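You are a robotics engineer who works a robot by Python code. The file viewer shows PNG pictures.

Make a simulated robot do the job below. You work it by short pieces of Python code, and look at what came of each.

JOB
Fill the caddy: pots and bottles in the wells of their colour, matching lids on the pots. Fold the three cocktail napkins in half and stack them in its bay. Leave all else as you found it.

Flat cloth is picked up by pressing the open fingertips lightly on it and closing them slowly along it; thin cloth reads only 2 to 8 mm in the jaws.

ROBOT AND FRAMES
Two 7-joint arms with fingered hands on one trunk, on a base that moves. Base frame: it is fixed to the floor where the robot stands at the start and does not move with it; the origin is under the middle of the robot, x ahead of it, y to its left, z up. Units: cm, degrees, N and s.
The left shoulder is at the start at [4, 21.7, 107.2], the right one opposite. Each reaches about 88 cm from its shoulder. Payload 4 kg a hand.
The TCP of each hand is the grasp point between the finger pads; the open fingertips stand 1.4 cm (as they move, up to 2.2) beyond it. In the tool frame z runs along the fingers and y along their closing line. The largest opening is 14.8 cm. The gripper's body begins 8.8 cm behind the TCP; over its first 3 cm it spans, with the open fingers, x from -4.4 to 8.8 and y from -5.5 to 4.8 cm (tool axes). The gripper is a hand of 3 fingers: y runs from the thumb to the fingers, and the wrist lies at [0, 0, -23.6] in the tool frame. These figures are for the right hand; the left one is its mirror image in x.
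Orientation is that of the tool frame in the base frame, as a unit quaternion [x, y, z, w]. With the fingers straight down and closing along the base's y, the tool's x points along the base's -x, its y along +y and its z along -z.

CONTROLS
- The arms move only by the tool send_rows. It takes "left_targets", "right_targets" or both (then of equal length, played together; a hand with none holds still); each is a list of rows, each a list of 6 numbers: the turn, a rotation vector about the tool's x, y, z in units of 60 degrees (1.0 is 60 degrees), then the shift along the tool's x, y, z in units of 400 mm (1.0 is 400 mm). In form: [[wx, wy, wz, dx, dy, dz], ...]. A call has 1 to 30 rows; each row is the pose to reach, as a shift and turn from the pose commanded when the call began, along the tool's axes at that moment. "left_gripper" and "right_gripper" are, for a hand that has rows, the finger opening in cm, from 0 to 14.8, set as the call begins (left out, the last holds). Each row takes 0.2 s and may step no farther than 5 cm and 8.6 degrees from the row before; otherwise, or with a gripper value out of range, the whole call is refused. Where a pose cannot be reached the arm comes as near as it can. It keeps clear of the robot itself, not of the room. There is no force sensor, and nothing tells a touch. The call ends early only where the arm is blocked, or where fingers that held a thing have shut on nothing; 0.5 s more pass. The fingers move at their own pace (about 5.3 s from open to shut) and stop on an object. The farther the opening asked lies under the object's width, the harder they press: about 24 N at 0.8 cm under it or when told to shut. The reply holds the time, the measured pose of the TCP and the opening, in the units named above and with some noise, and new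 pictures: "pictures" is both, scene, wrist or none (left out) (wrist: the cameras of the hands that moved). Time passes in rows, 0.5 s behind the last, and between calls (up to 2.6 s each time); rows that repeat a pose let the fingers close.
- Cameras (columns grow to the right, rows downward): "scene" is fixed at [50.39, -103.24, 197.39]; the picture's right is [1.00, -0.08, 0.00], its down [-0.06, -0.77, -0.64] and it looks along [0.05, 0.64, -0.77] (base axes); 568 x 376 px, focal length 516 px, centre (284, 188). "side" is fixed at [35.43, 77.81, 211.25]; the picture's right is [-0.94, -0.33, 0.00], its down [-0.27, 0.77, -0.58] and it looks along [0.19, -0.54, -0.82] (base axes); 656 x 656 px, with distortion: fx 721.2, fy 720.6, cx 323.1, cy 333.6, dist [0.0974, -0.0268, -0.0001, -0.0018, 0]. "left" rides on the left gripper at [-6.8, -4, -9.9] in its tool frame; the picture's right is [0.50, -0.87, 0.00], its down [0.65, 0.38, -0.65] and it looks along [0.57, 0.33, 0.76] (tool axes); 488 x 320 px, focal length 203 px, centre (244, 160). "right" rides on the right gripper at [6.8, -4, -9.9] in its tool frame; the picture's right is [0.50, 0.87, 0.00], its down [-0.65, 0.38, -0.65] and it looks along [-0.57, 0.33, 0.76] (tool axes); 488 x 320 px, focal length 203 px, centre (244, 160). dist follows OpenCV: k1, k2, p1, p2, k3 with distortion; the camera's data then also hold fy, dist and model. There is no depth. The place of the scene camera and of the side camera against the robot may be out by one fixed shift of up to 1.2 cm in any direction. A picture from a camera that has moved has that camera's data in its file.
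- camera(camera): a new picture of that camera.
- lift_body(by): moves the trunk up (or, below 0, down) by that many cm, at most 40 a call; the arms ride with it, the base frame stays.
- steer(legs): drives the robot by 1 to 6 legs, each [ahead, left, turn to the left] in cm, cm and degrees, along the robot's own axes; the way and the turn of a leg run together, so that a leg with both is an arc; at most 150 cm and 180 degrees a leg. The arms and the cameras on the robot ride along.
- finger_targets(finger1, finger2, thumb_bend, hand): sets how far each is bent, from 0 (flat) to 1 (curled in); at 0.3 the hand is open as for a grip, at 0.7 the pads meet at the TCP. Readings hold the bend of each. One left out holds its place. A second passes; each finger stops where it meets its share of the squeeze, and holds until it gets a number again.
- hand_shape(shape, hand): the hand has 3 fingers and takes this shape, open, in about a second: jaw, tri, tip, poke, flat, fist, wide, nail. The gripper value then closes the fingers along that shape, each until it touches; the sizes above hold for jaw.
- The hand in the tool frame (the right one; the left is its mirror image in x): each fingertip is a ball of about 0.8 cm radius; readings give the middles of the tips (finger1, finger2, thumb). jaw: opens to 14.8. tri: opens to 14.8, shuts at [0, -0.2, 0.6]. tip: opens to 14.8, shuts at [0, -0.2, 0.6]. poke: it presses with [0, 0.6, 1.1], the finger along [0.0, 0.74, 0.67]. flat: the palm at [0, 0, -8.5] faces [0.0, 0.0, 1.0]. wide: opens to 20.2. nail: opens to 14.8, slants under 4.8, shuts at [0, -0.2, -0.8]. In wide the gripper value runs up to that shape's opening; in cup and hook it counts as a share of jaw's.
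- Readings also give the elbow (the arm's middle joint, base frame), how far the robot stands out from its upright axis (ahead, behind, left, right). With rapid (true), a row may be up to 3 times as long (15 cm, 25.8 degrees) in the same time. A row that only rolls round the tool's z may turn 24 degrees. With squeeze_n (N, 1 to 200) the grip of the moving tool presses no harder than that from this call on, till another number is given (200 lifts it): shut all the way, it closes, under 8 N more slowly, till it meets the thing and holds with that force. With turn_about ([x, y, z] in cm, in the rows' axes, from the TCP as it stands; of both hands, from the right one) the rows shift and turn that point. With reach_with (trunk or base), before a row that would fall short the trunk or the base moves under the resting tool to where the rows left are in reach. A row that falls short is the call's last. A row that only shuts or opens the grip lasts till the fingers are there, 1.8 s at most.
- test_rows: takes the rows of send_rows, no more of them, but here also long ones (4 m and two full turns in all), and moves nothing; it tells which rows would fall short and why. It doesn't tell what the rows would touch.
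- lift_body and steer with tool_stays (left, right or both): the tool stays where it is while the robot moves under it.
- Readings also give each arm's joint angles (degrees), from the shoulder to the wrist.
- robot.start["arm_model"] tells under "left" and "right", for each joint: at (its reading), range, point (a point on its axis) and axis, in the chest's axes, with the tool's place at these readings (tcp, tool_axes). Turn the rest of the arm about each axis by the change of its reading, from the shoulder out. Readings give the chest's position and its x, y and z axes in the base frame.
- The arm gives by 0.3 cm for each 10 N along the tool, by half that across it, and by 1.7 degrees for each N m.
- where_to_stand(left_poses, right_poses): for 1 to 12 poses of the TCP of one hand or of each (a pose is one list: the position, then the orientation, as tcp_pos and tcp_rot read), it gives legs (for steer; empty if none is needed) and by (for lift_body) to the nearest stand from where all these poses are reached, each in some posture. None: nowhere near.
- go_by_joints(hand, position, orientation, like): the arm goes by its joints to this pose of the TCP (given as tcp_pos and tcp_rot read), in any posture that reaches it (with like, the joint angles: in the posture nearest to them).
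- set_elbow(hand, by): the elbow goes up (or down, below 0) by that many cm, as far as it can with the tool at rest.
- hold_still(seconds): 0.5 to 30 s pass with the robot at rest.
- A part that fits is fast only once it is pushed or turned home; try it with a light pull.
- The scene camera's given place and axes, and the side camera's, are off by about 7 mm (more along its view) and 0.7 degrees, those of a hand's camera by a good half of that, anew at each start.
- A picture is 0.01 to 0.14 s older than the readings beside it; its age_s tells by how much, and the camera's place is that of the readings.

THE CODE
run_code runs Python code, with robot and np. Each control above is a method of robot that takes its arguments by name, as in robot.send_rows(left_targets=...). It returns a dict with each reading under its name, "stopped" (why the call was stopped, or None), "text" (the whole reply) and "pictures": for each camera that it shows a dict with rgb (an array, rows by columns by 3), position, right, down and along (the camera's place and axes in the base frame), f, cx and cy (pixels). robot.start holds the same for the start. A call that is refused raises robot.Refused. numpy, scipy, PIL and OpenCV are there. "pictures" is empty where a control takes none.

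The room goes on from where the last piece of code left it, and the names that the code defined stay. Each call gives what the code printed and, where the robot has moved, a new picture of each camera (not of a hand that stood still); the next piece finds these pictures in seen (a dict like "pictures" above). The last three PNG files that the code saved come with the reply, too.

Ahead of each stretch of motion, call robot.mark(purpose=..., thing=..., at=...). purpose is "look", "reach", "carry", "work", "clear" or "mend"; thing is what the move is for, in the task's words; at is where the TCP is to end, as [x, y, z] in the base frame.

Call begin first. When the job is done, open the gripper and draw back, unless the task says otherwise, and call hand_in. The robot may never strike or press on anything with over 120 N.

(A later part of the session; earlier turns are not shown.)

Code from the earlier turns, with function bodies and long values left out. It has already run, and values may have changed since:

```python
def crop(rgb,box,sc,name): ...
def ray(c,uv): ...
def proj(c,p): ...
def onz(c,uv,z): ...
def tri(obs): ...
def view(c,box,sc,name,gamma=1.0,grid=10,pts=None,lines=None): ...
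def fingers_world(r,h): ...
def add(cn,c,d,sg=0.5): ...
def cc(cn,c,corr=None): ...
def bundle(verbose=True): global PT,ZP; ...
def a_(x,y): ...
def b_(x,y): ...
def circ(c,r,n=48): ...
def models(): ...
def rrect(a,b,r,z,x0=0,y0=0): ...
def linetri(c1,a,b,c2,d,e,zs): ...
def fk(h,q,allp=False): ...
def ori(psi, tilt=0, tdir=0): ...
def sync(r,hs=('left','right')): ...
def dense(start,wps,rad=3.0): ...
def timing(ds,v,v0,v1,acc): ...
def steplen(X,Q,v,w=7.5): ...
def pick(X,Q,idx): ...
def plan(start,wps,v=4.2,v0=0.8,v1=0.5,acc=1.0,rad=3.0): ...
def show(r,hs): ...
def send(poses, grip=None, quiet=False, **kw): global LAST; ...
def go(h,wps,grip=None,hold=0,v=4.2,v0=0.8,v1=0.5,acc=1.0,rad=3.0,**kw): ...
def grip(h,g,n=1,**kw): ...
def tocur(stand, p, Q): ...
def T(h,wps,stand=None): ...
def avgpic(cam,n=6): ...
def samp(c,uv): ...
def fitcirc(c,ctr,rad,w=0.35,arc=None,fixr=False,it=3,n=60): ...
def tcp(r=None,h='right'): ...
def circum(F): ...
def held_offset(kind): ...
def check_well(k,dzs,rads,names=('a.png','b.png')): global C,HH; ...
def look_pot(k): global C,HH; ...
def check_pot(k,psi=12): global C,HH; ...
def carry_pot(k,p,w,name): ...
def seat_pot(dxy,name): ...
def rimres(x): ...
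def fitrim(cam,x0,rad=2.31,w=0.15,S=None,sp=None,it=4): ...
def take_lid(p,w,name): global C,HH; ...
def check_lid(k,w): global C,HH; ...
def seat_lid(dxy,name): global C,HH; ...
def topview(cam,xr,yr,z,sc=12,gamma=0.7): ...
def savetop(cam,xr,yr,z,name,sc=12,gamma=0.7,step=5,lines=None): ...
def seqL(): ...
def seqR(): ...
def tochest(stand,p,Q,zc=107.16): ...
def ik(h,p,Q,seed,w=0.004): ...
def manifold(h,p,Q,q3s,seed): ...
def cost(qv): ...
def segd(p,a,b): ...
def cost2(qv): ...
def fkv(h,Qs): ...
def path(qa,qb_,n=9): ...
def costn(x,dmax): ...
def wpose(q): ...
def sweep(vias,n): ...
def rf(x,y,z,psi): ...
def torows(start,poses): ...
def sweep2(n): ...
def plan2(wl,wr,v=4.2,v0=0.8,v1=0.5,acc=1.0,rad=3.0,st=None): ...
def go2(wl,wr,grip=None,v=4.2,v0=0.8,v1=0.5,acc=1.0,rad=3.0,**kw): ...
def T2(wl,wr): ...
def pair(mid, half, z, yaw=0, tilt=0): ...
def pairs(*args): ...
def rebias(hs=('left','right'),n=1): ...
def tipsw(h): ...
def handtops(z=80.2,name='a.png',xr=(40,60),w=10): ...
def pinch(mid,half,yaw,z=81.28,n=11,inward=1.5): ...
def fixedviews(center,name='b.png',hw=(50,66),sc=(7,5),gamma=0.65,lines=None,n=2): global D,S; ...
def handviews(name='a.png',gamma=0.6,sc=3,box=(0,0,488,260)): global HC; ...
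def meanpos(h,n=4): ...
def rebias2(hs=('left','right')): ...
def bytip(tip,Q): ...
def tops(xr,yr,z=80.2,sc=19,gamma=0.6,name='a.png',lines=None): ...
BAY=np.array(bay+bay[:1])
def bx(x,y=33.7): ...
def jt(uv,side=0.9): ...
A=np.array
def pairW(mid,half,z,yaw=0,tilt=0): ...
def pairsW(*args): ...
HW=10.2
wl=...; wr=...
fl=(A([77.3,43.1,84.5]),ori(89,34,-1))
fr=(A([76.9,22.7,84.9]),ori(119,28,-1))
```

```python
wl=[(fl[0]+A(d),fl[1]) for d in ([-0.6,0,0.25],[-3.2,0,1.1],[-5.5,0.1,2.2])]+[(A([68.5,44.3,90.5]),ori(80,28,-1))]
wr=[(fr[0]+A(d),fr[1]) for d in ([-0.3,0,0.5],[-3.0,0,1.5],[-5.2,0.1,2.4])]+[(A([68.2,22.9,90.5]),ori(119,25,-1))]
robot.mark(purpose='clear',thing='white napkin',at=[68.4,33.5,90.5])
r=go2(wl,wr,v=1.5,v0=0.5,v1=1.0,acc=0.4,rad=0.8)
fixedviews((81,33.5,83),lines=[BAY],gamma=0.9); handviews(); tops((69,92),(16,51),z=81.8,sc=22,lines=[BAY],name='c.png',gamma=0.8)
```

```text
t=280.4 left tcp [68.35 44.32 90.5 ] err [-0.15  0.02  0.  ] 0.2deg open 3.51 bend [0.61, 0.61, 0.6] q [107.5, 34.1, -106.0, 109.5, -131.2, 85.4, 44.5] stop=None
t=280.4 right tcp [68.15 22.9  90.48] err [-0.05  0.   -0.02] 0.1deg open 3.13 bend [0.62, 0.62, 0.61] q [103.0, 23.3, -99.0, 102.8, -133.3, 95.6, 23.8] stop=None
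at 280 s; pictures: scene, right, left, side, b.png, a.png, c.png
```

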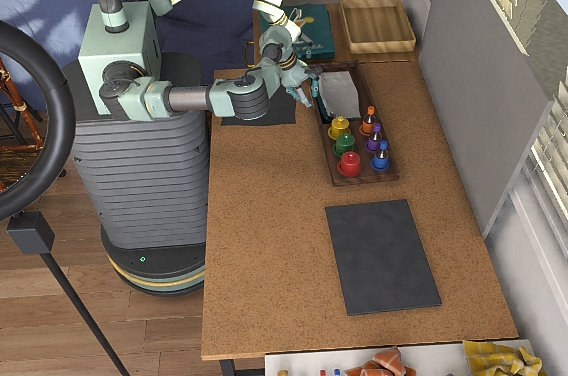

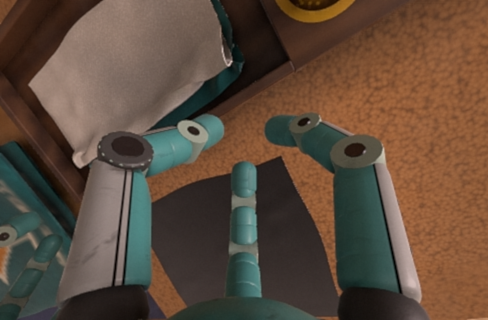

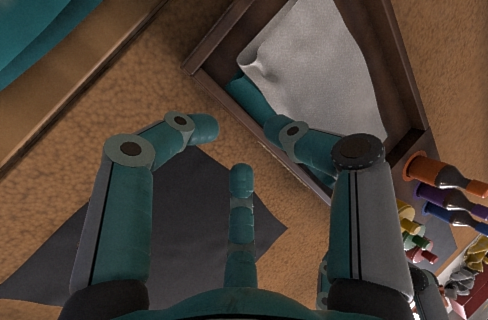

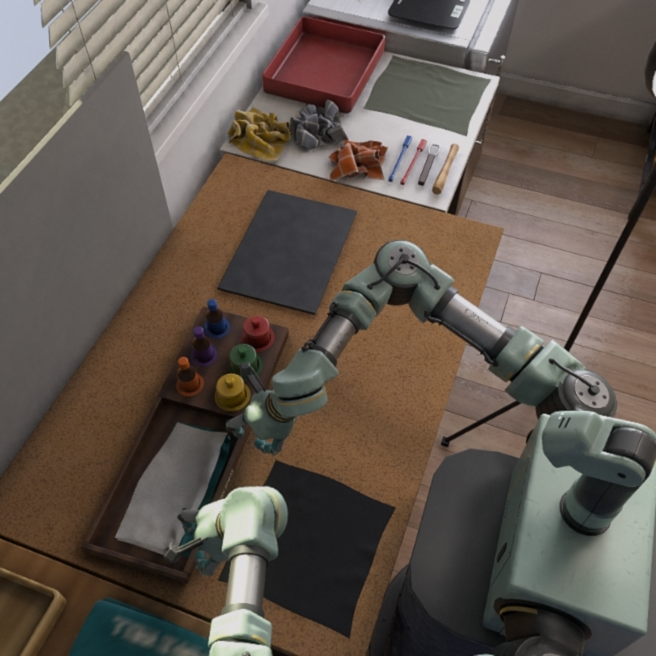

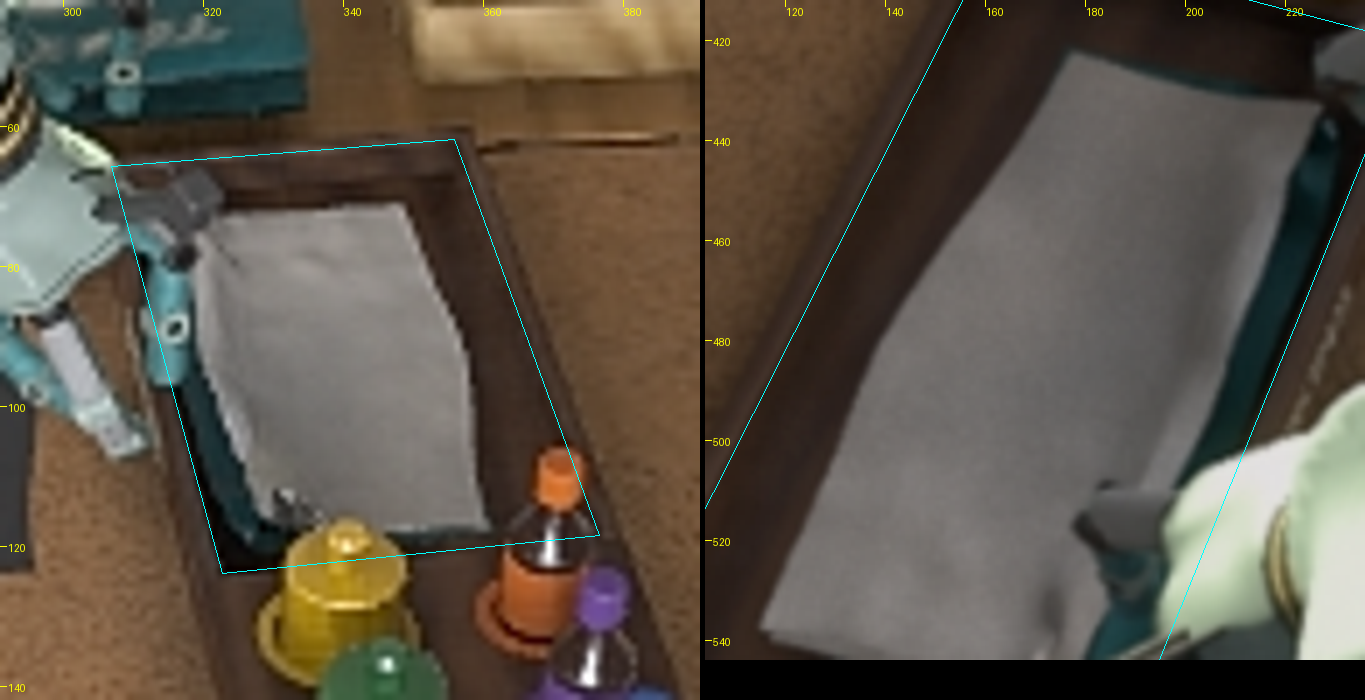

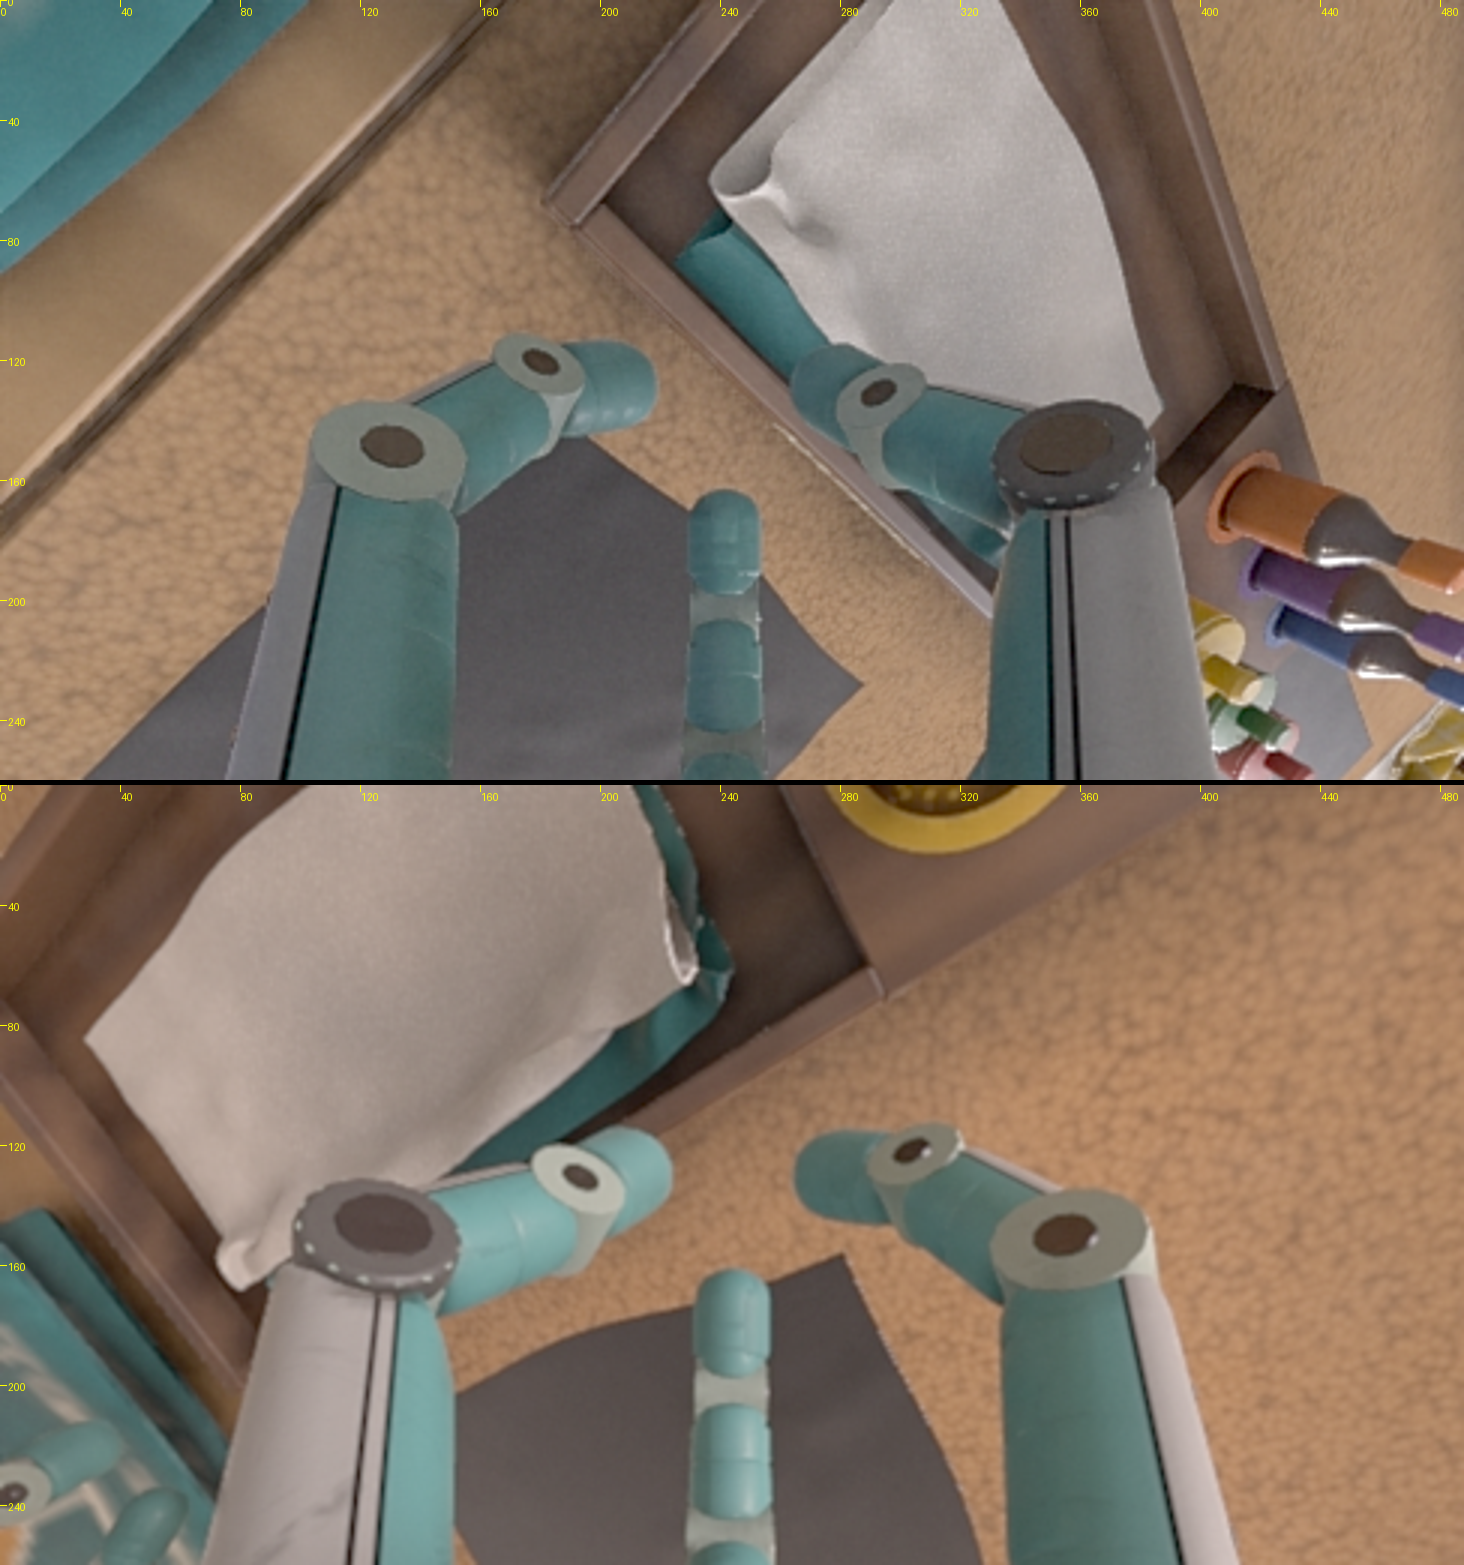

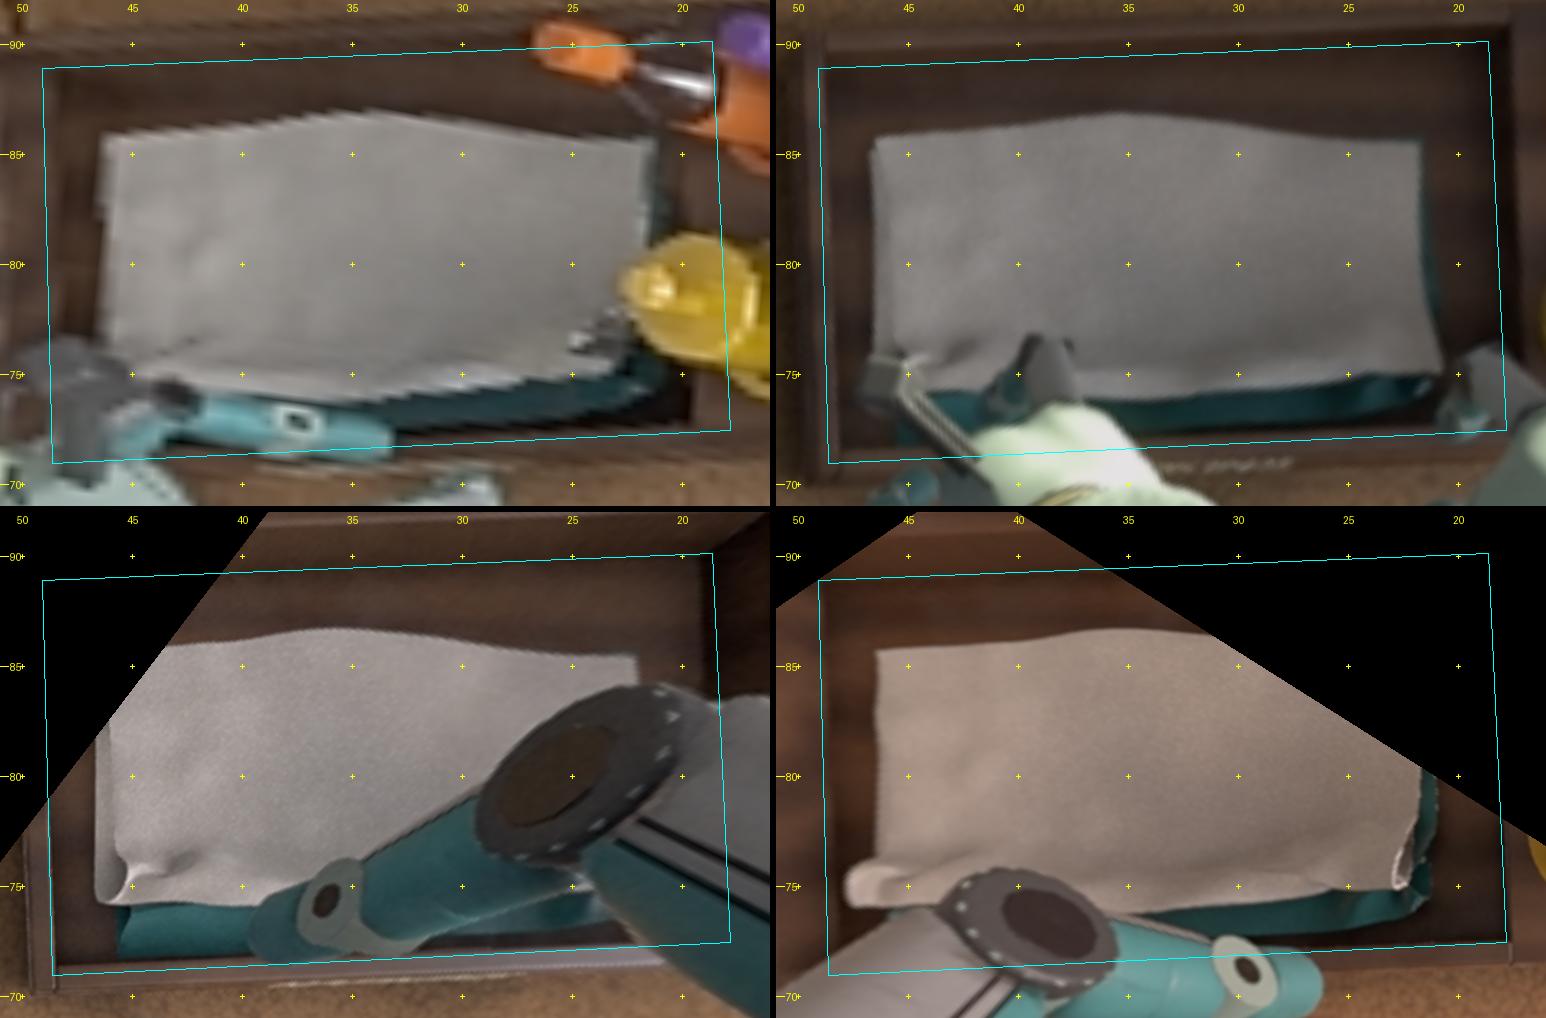

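```python
K=A([PT[k] for k in ('kNL','kFL','kFR','kNR','kNL')])
tops((36,69),(19,52),z=80.05,sc=22,lines=[K],name='a.png',gamma=0.7)
midK=(53.45,34.85); yawK=-2.8
wl,wr=pairs(((58,34.5),11.6,88.5,-2.3,7),(midK,11.8,85.5,yawK,0),(midK,11.8,82.6,yawK,0))
print(T2(wl,wr))
```

```text
every row is in reach
left fingertips at the last pose, as now bent (base frame): [[54.0, 49.2, 82.0], [51.7, 45.5, 82.0], [56.0, 45.3, 82.0]]
right fingertips at the last pose, as now bent (base frame): [[52.7, 20.8, 82.0], [50.9, 24.3, 81.9], [54.9, 24.1, 82.0]]
at 280 s; pictures: scene, side, a.png
```

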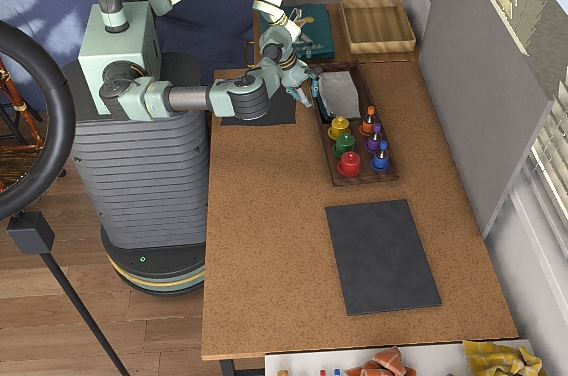

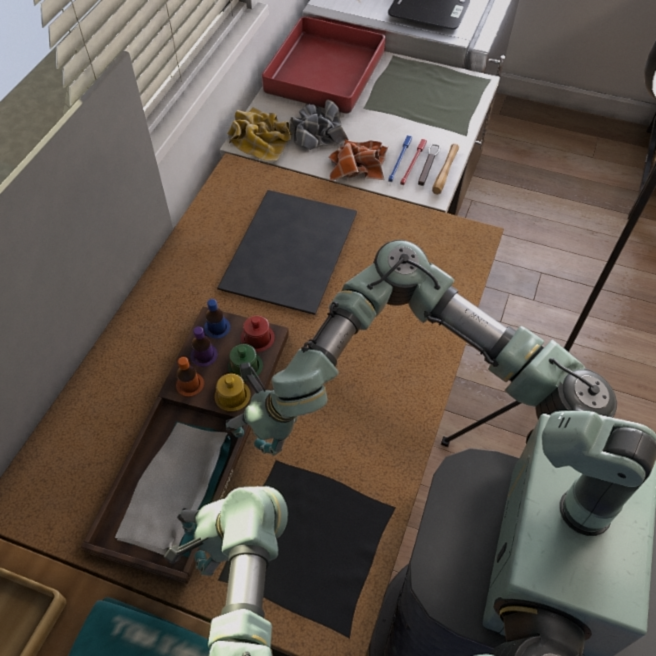

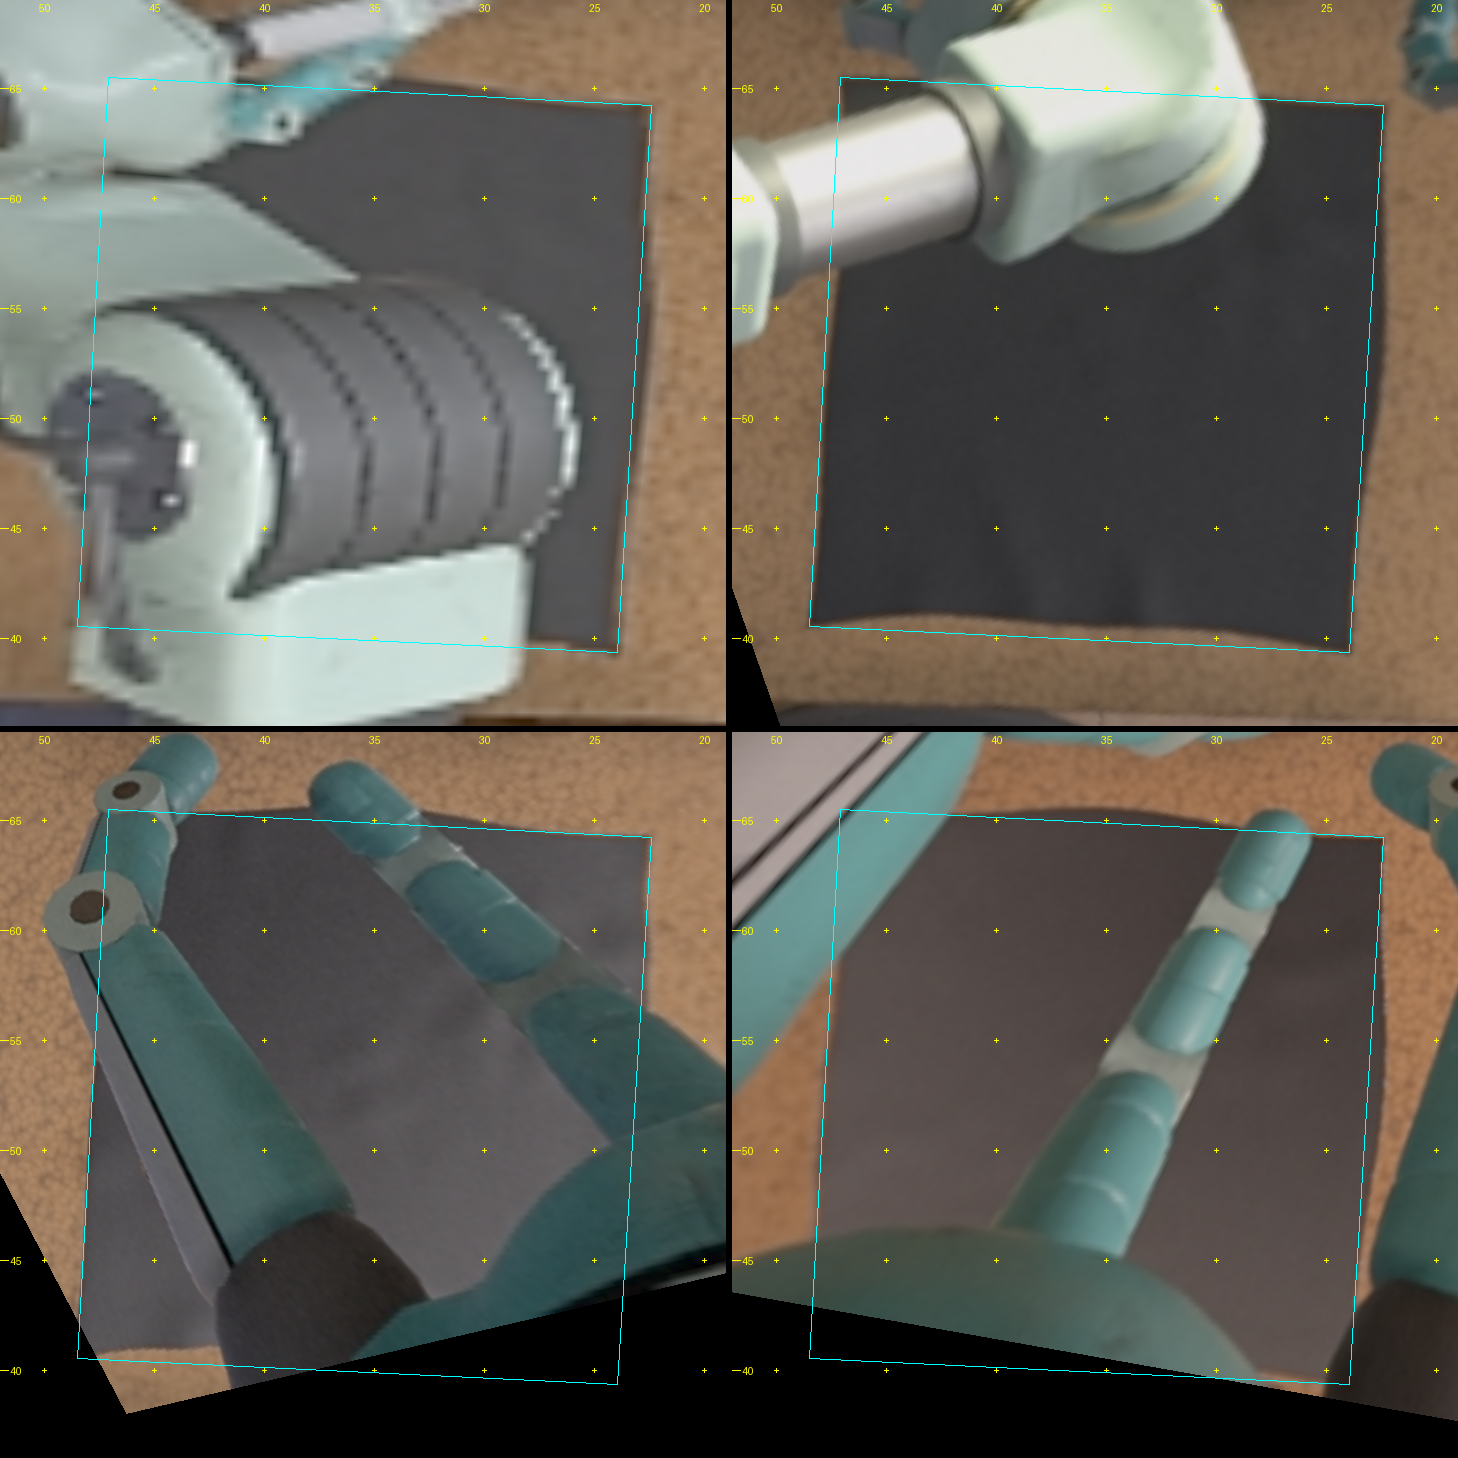

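```python
wl,wr=pairs(((57.5,34.5),11.7,88.0,-2.4,6),(midK,11.9,85.0,yawK,0),(midK,11.9,82.5,yawK,0))
robot.mark(purpose='reach',thing='black napkin',at=[53.45,34.85,81.5])
r=go2(wl,wr,grip=5.7,v=3.2,v0=1.0,v1=0.4,rad=3)
rebias()
L=[pair(midK,11.9,z,yawK) for z in (82.0,81.65,81.45)]
r=send({'left':[a for a,b in L],'right':[b for a,b in L]})
print(tipsw('left'),tipsw('right'))
fixedviews((53,35,82),hw=(60,80),sc=(6,4)); handviews(box=(0,0,488,320),sc=2); tops((36,69),(19,52),z=80.05,sc=22,lines=[K],name='c.png',gamma=0.7)
```

```text
t=283.6 left tcp [53.9  46.75 82.54] err [-0.13  0.01  0.04] 0.2deg open 5.78 bend [0.54, 0.55, 0.54] q [104.5, 38.5, -111.2, 118.6, -111.7, 87.9, 18.8] stop=None
t=283.6 right tcp [52.92 23.02 82.45] err [ 0.05  0.06 -0.05] 0.1deg open 5.72 bend [0.55, 0.55, 0.55] q [93.8, 25.4, -96.8, 115.4, -120.7, 101.0, 31.5] stop=None
t=284.7 left tcp [54.03 46.68 81.52] err [-0.   -0.06  0.07] 0.3deg open 5.81 bend [0.54, 0.55, 0.54] q [103.2, 38.2, -111.6, 118.1, -112.8, 87.1, 19.3] stop=None
t=284.7 right tcp [52.81 22.97 81.55] err [-0.06  0.01  0.1 ] 0.0deg open 5.72 bend [0.55, 0.55, 0.55] q [92.8, 25.5, -97.3, 115.5, -121.5, 100.3, 31.9] stop=None
[[54.18 50.34 80.92]
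 [50.85 45.05 80.89]
 [57.14 44.64 81.  ]] [[52.75 19.35 81.01]
 [49.75 24.95 80.97]
 [56.02 24.68 80.93]]
at 285 s; pictures: scene, right, left, side, b.png, a.png, c.png
```

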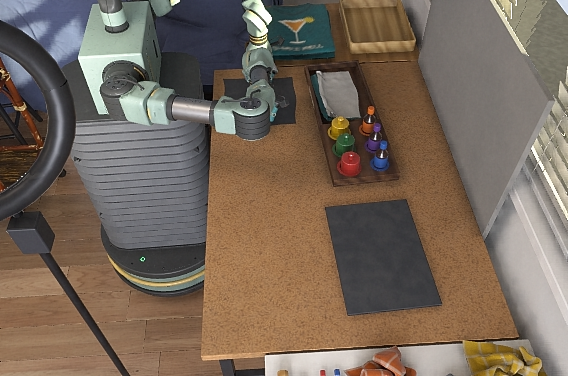

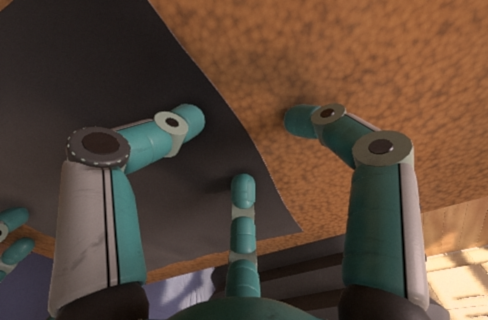

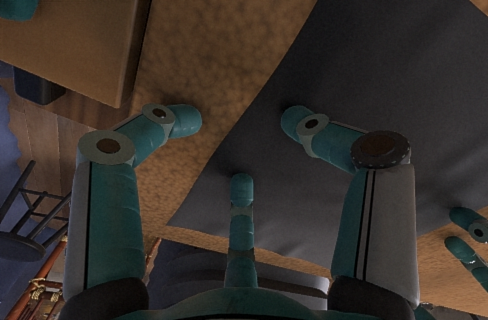

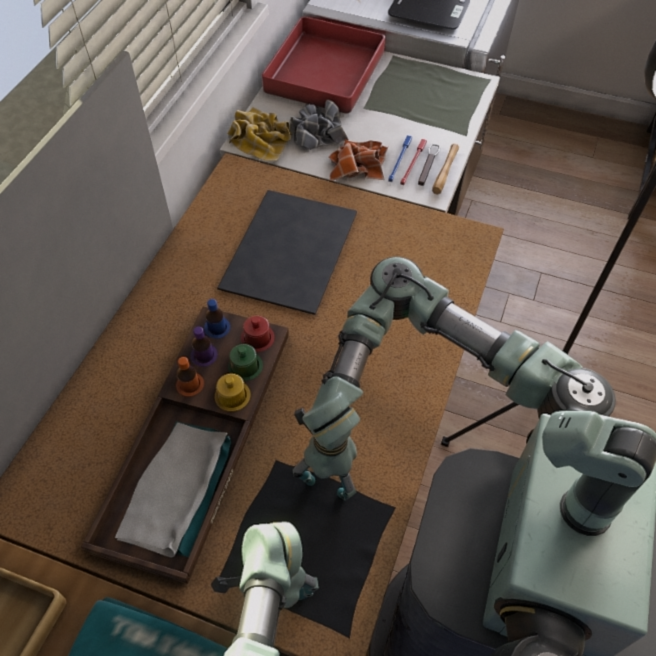

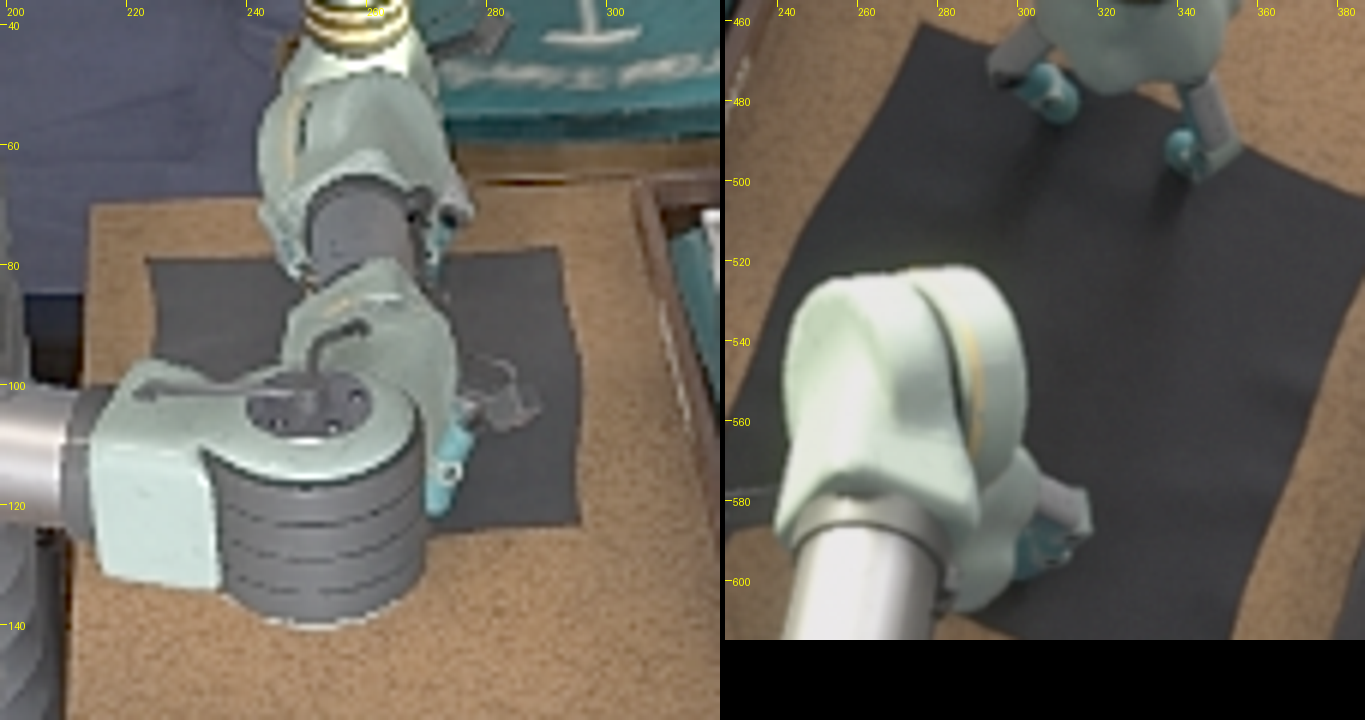

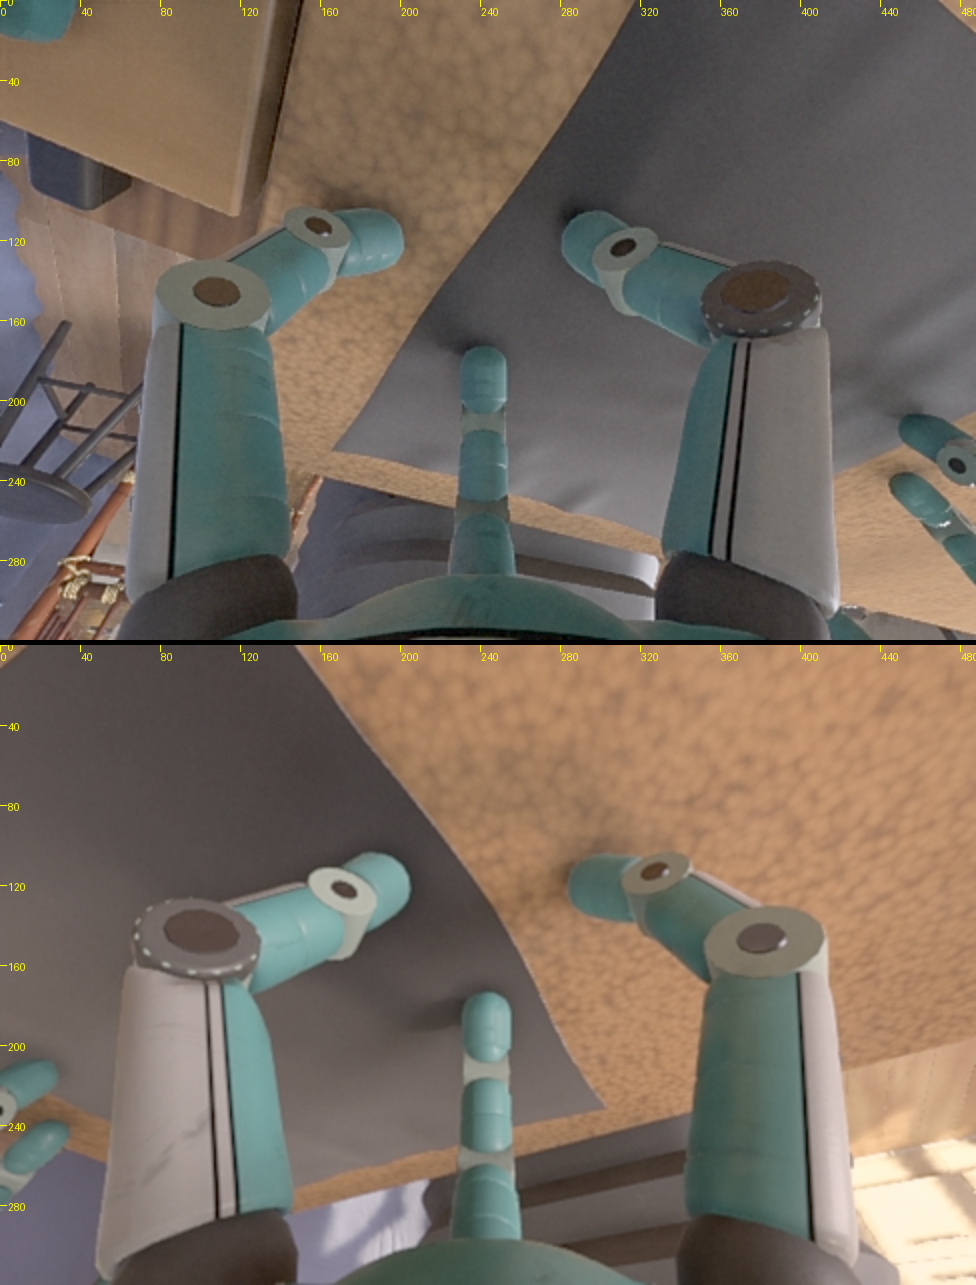

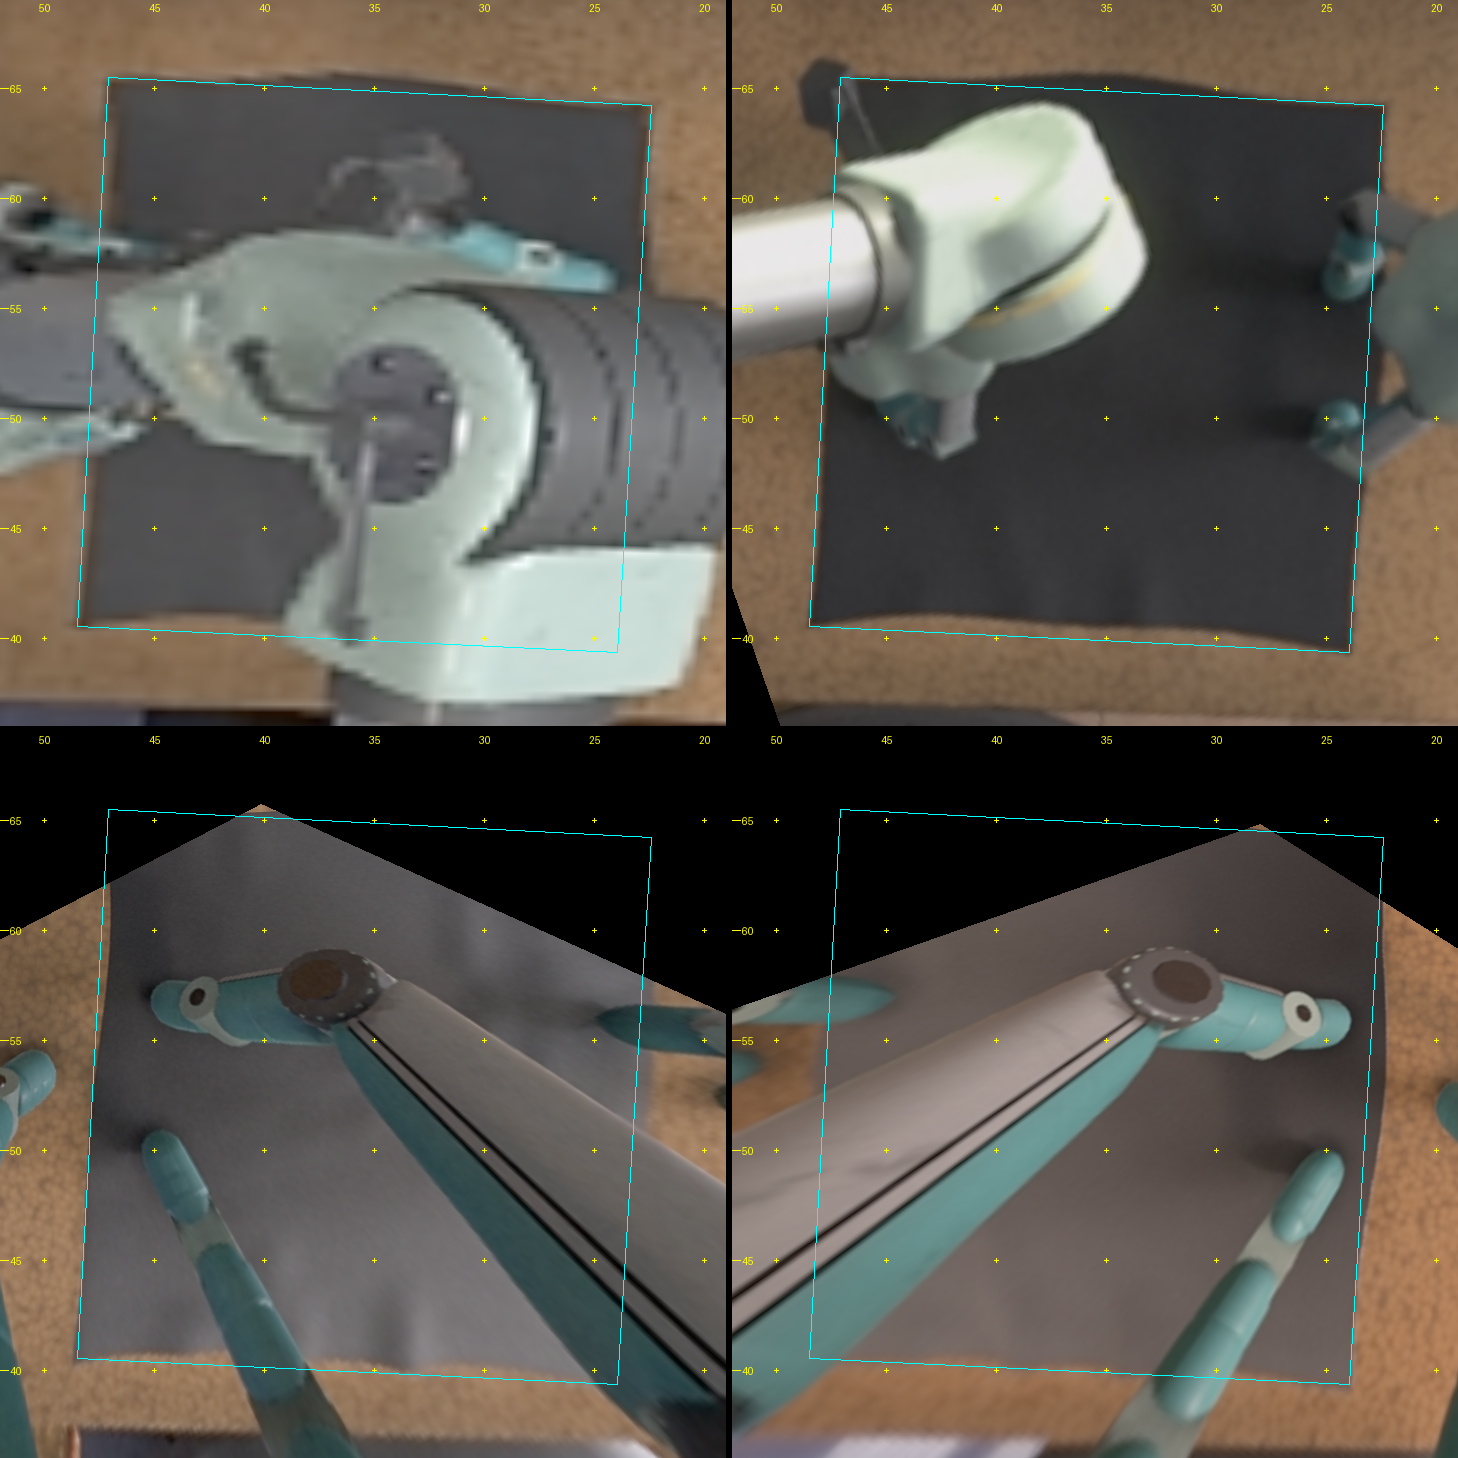

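```python
robot.mark(purpose='work',thing='black napkin',at=[53.45,34.85,81.45])
n=9; hs=[11.9-1.55*min(1,(i+1)/n) for i in range(12)]
r=send({'left':[pair(midK,h,81.38,yawK)[0] for h in hs],'right':[pair(midK,h,81.42,yawK)[1] for h in hs]},{'left':0,'right':0},squeeze_n=24)
print(tipsw('left'),tipsw('right'))
fixedviews((53,35,82),hw=(60,80),sc=(6,4),gamma=0.5); handviews(box=(0,40,488,300),gamma=0.5); tops((36,69),(19,52),z=80.05,sc=22,lines=[K],name='c.png',gamma=0.6)
```

```text
t=287.8 left tcp [53.99 45.24 81.64] err [0.03 0.05 0.26] 0.2deg open 0.43 bend [0.69, 0.68, 0.67] q [102.8, 36.0, -110.8, 117.5, -112.6, 87.4, 21.0] stop=None
t=287.8 right tcp [52.93 24.53 81.67] err [-0.01  0.02  0.25] 0.3deg open 0.0 bend [0.69, 0.69, 0.7] q [92.7, 23.1, -97.0, 113.9, -121.5, 100.5, 32.7] stop=None
[[54.15 46.08 80.9 ]
 [53.07 44.62 80.94]
 [55.15 44.5  80.99]] [[52.84 23.6  81.06]
 [52.03 25.09 81.09]
 [53.63 24.84 81.  ]]
at 288 s; pictures: scene, right, left, side, b.png, a.png, c.png
```

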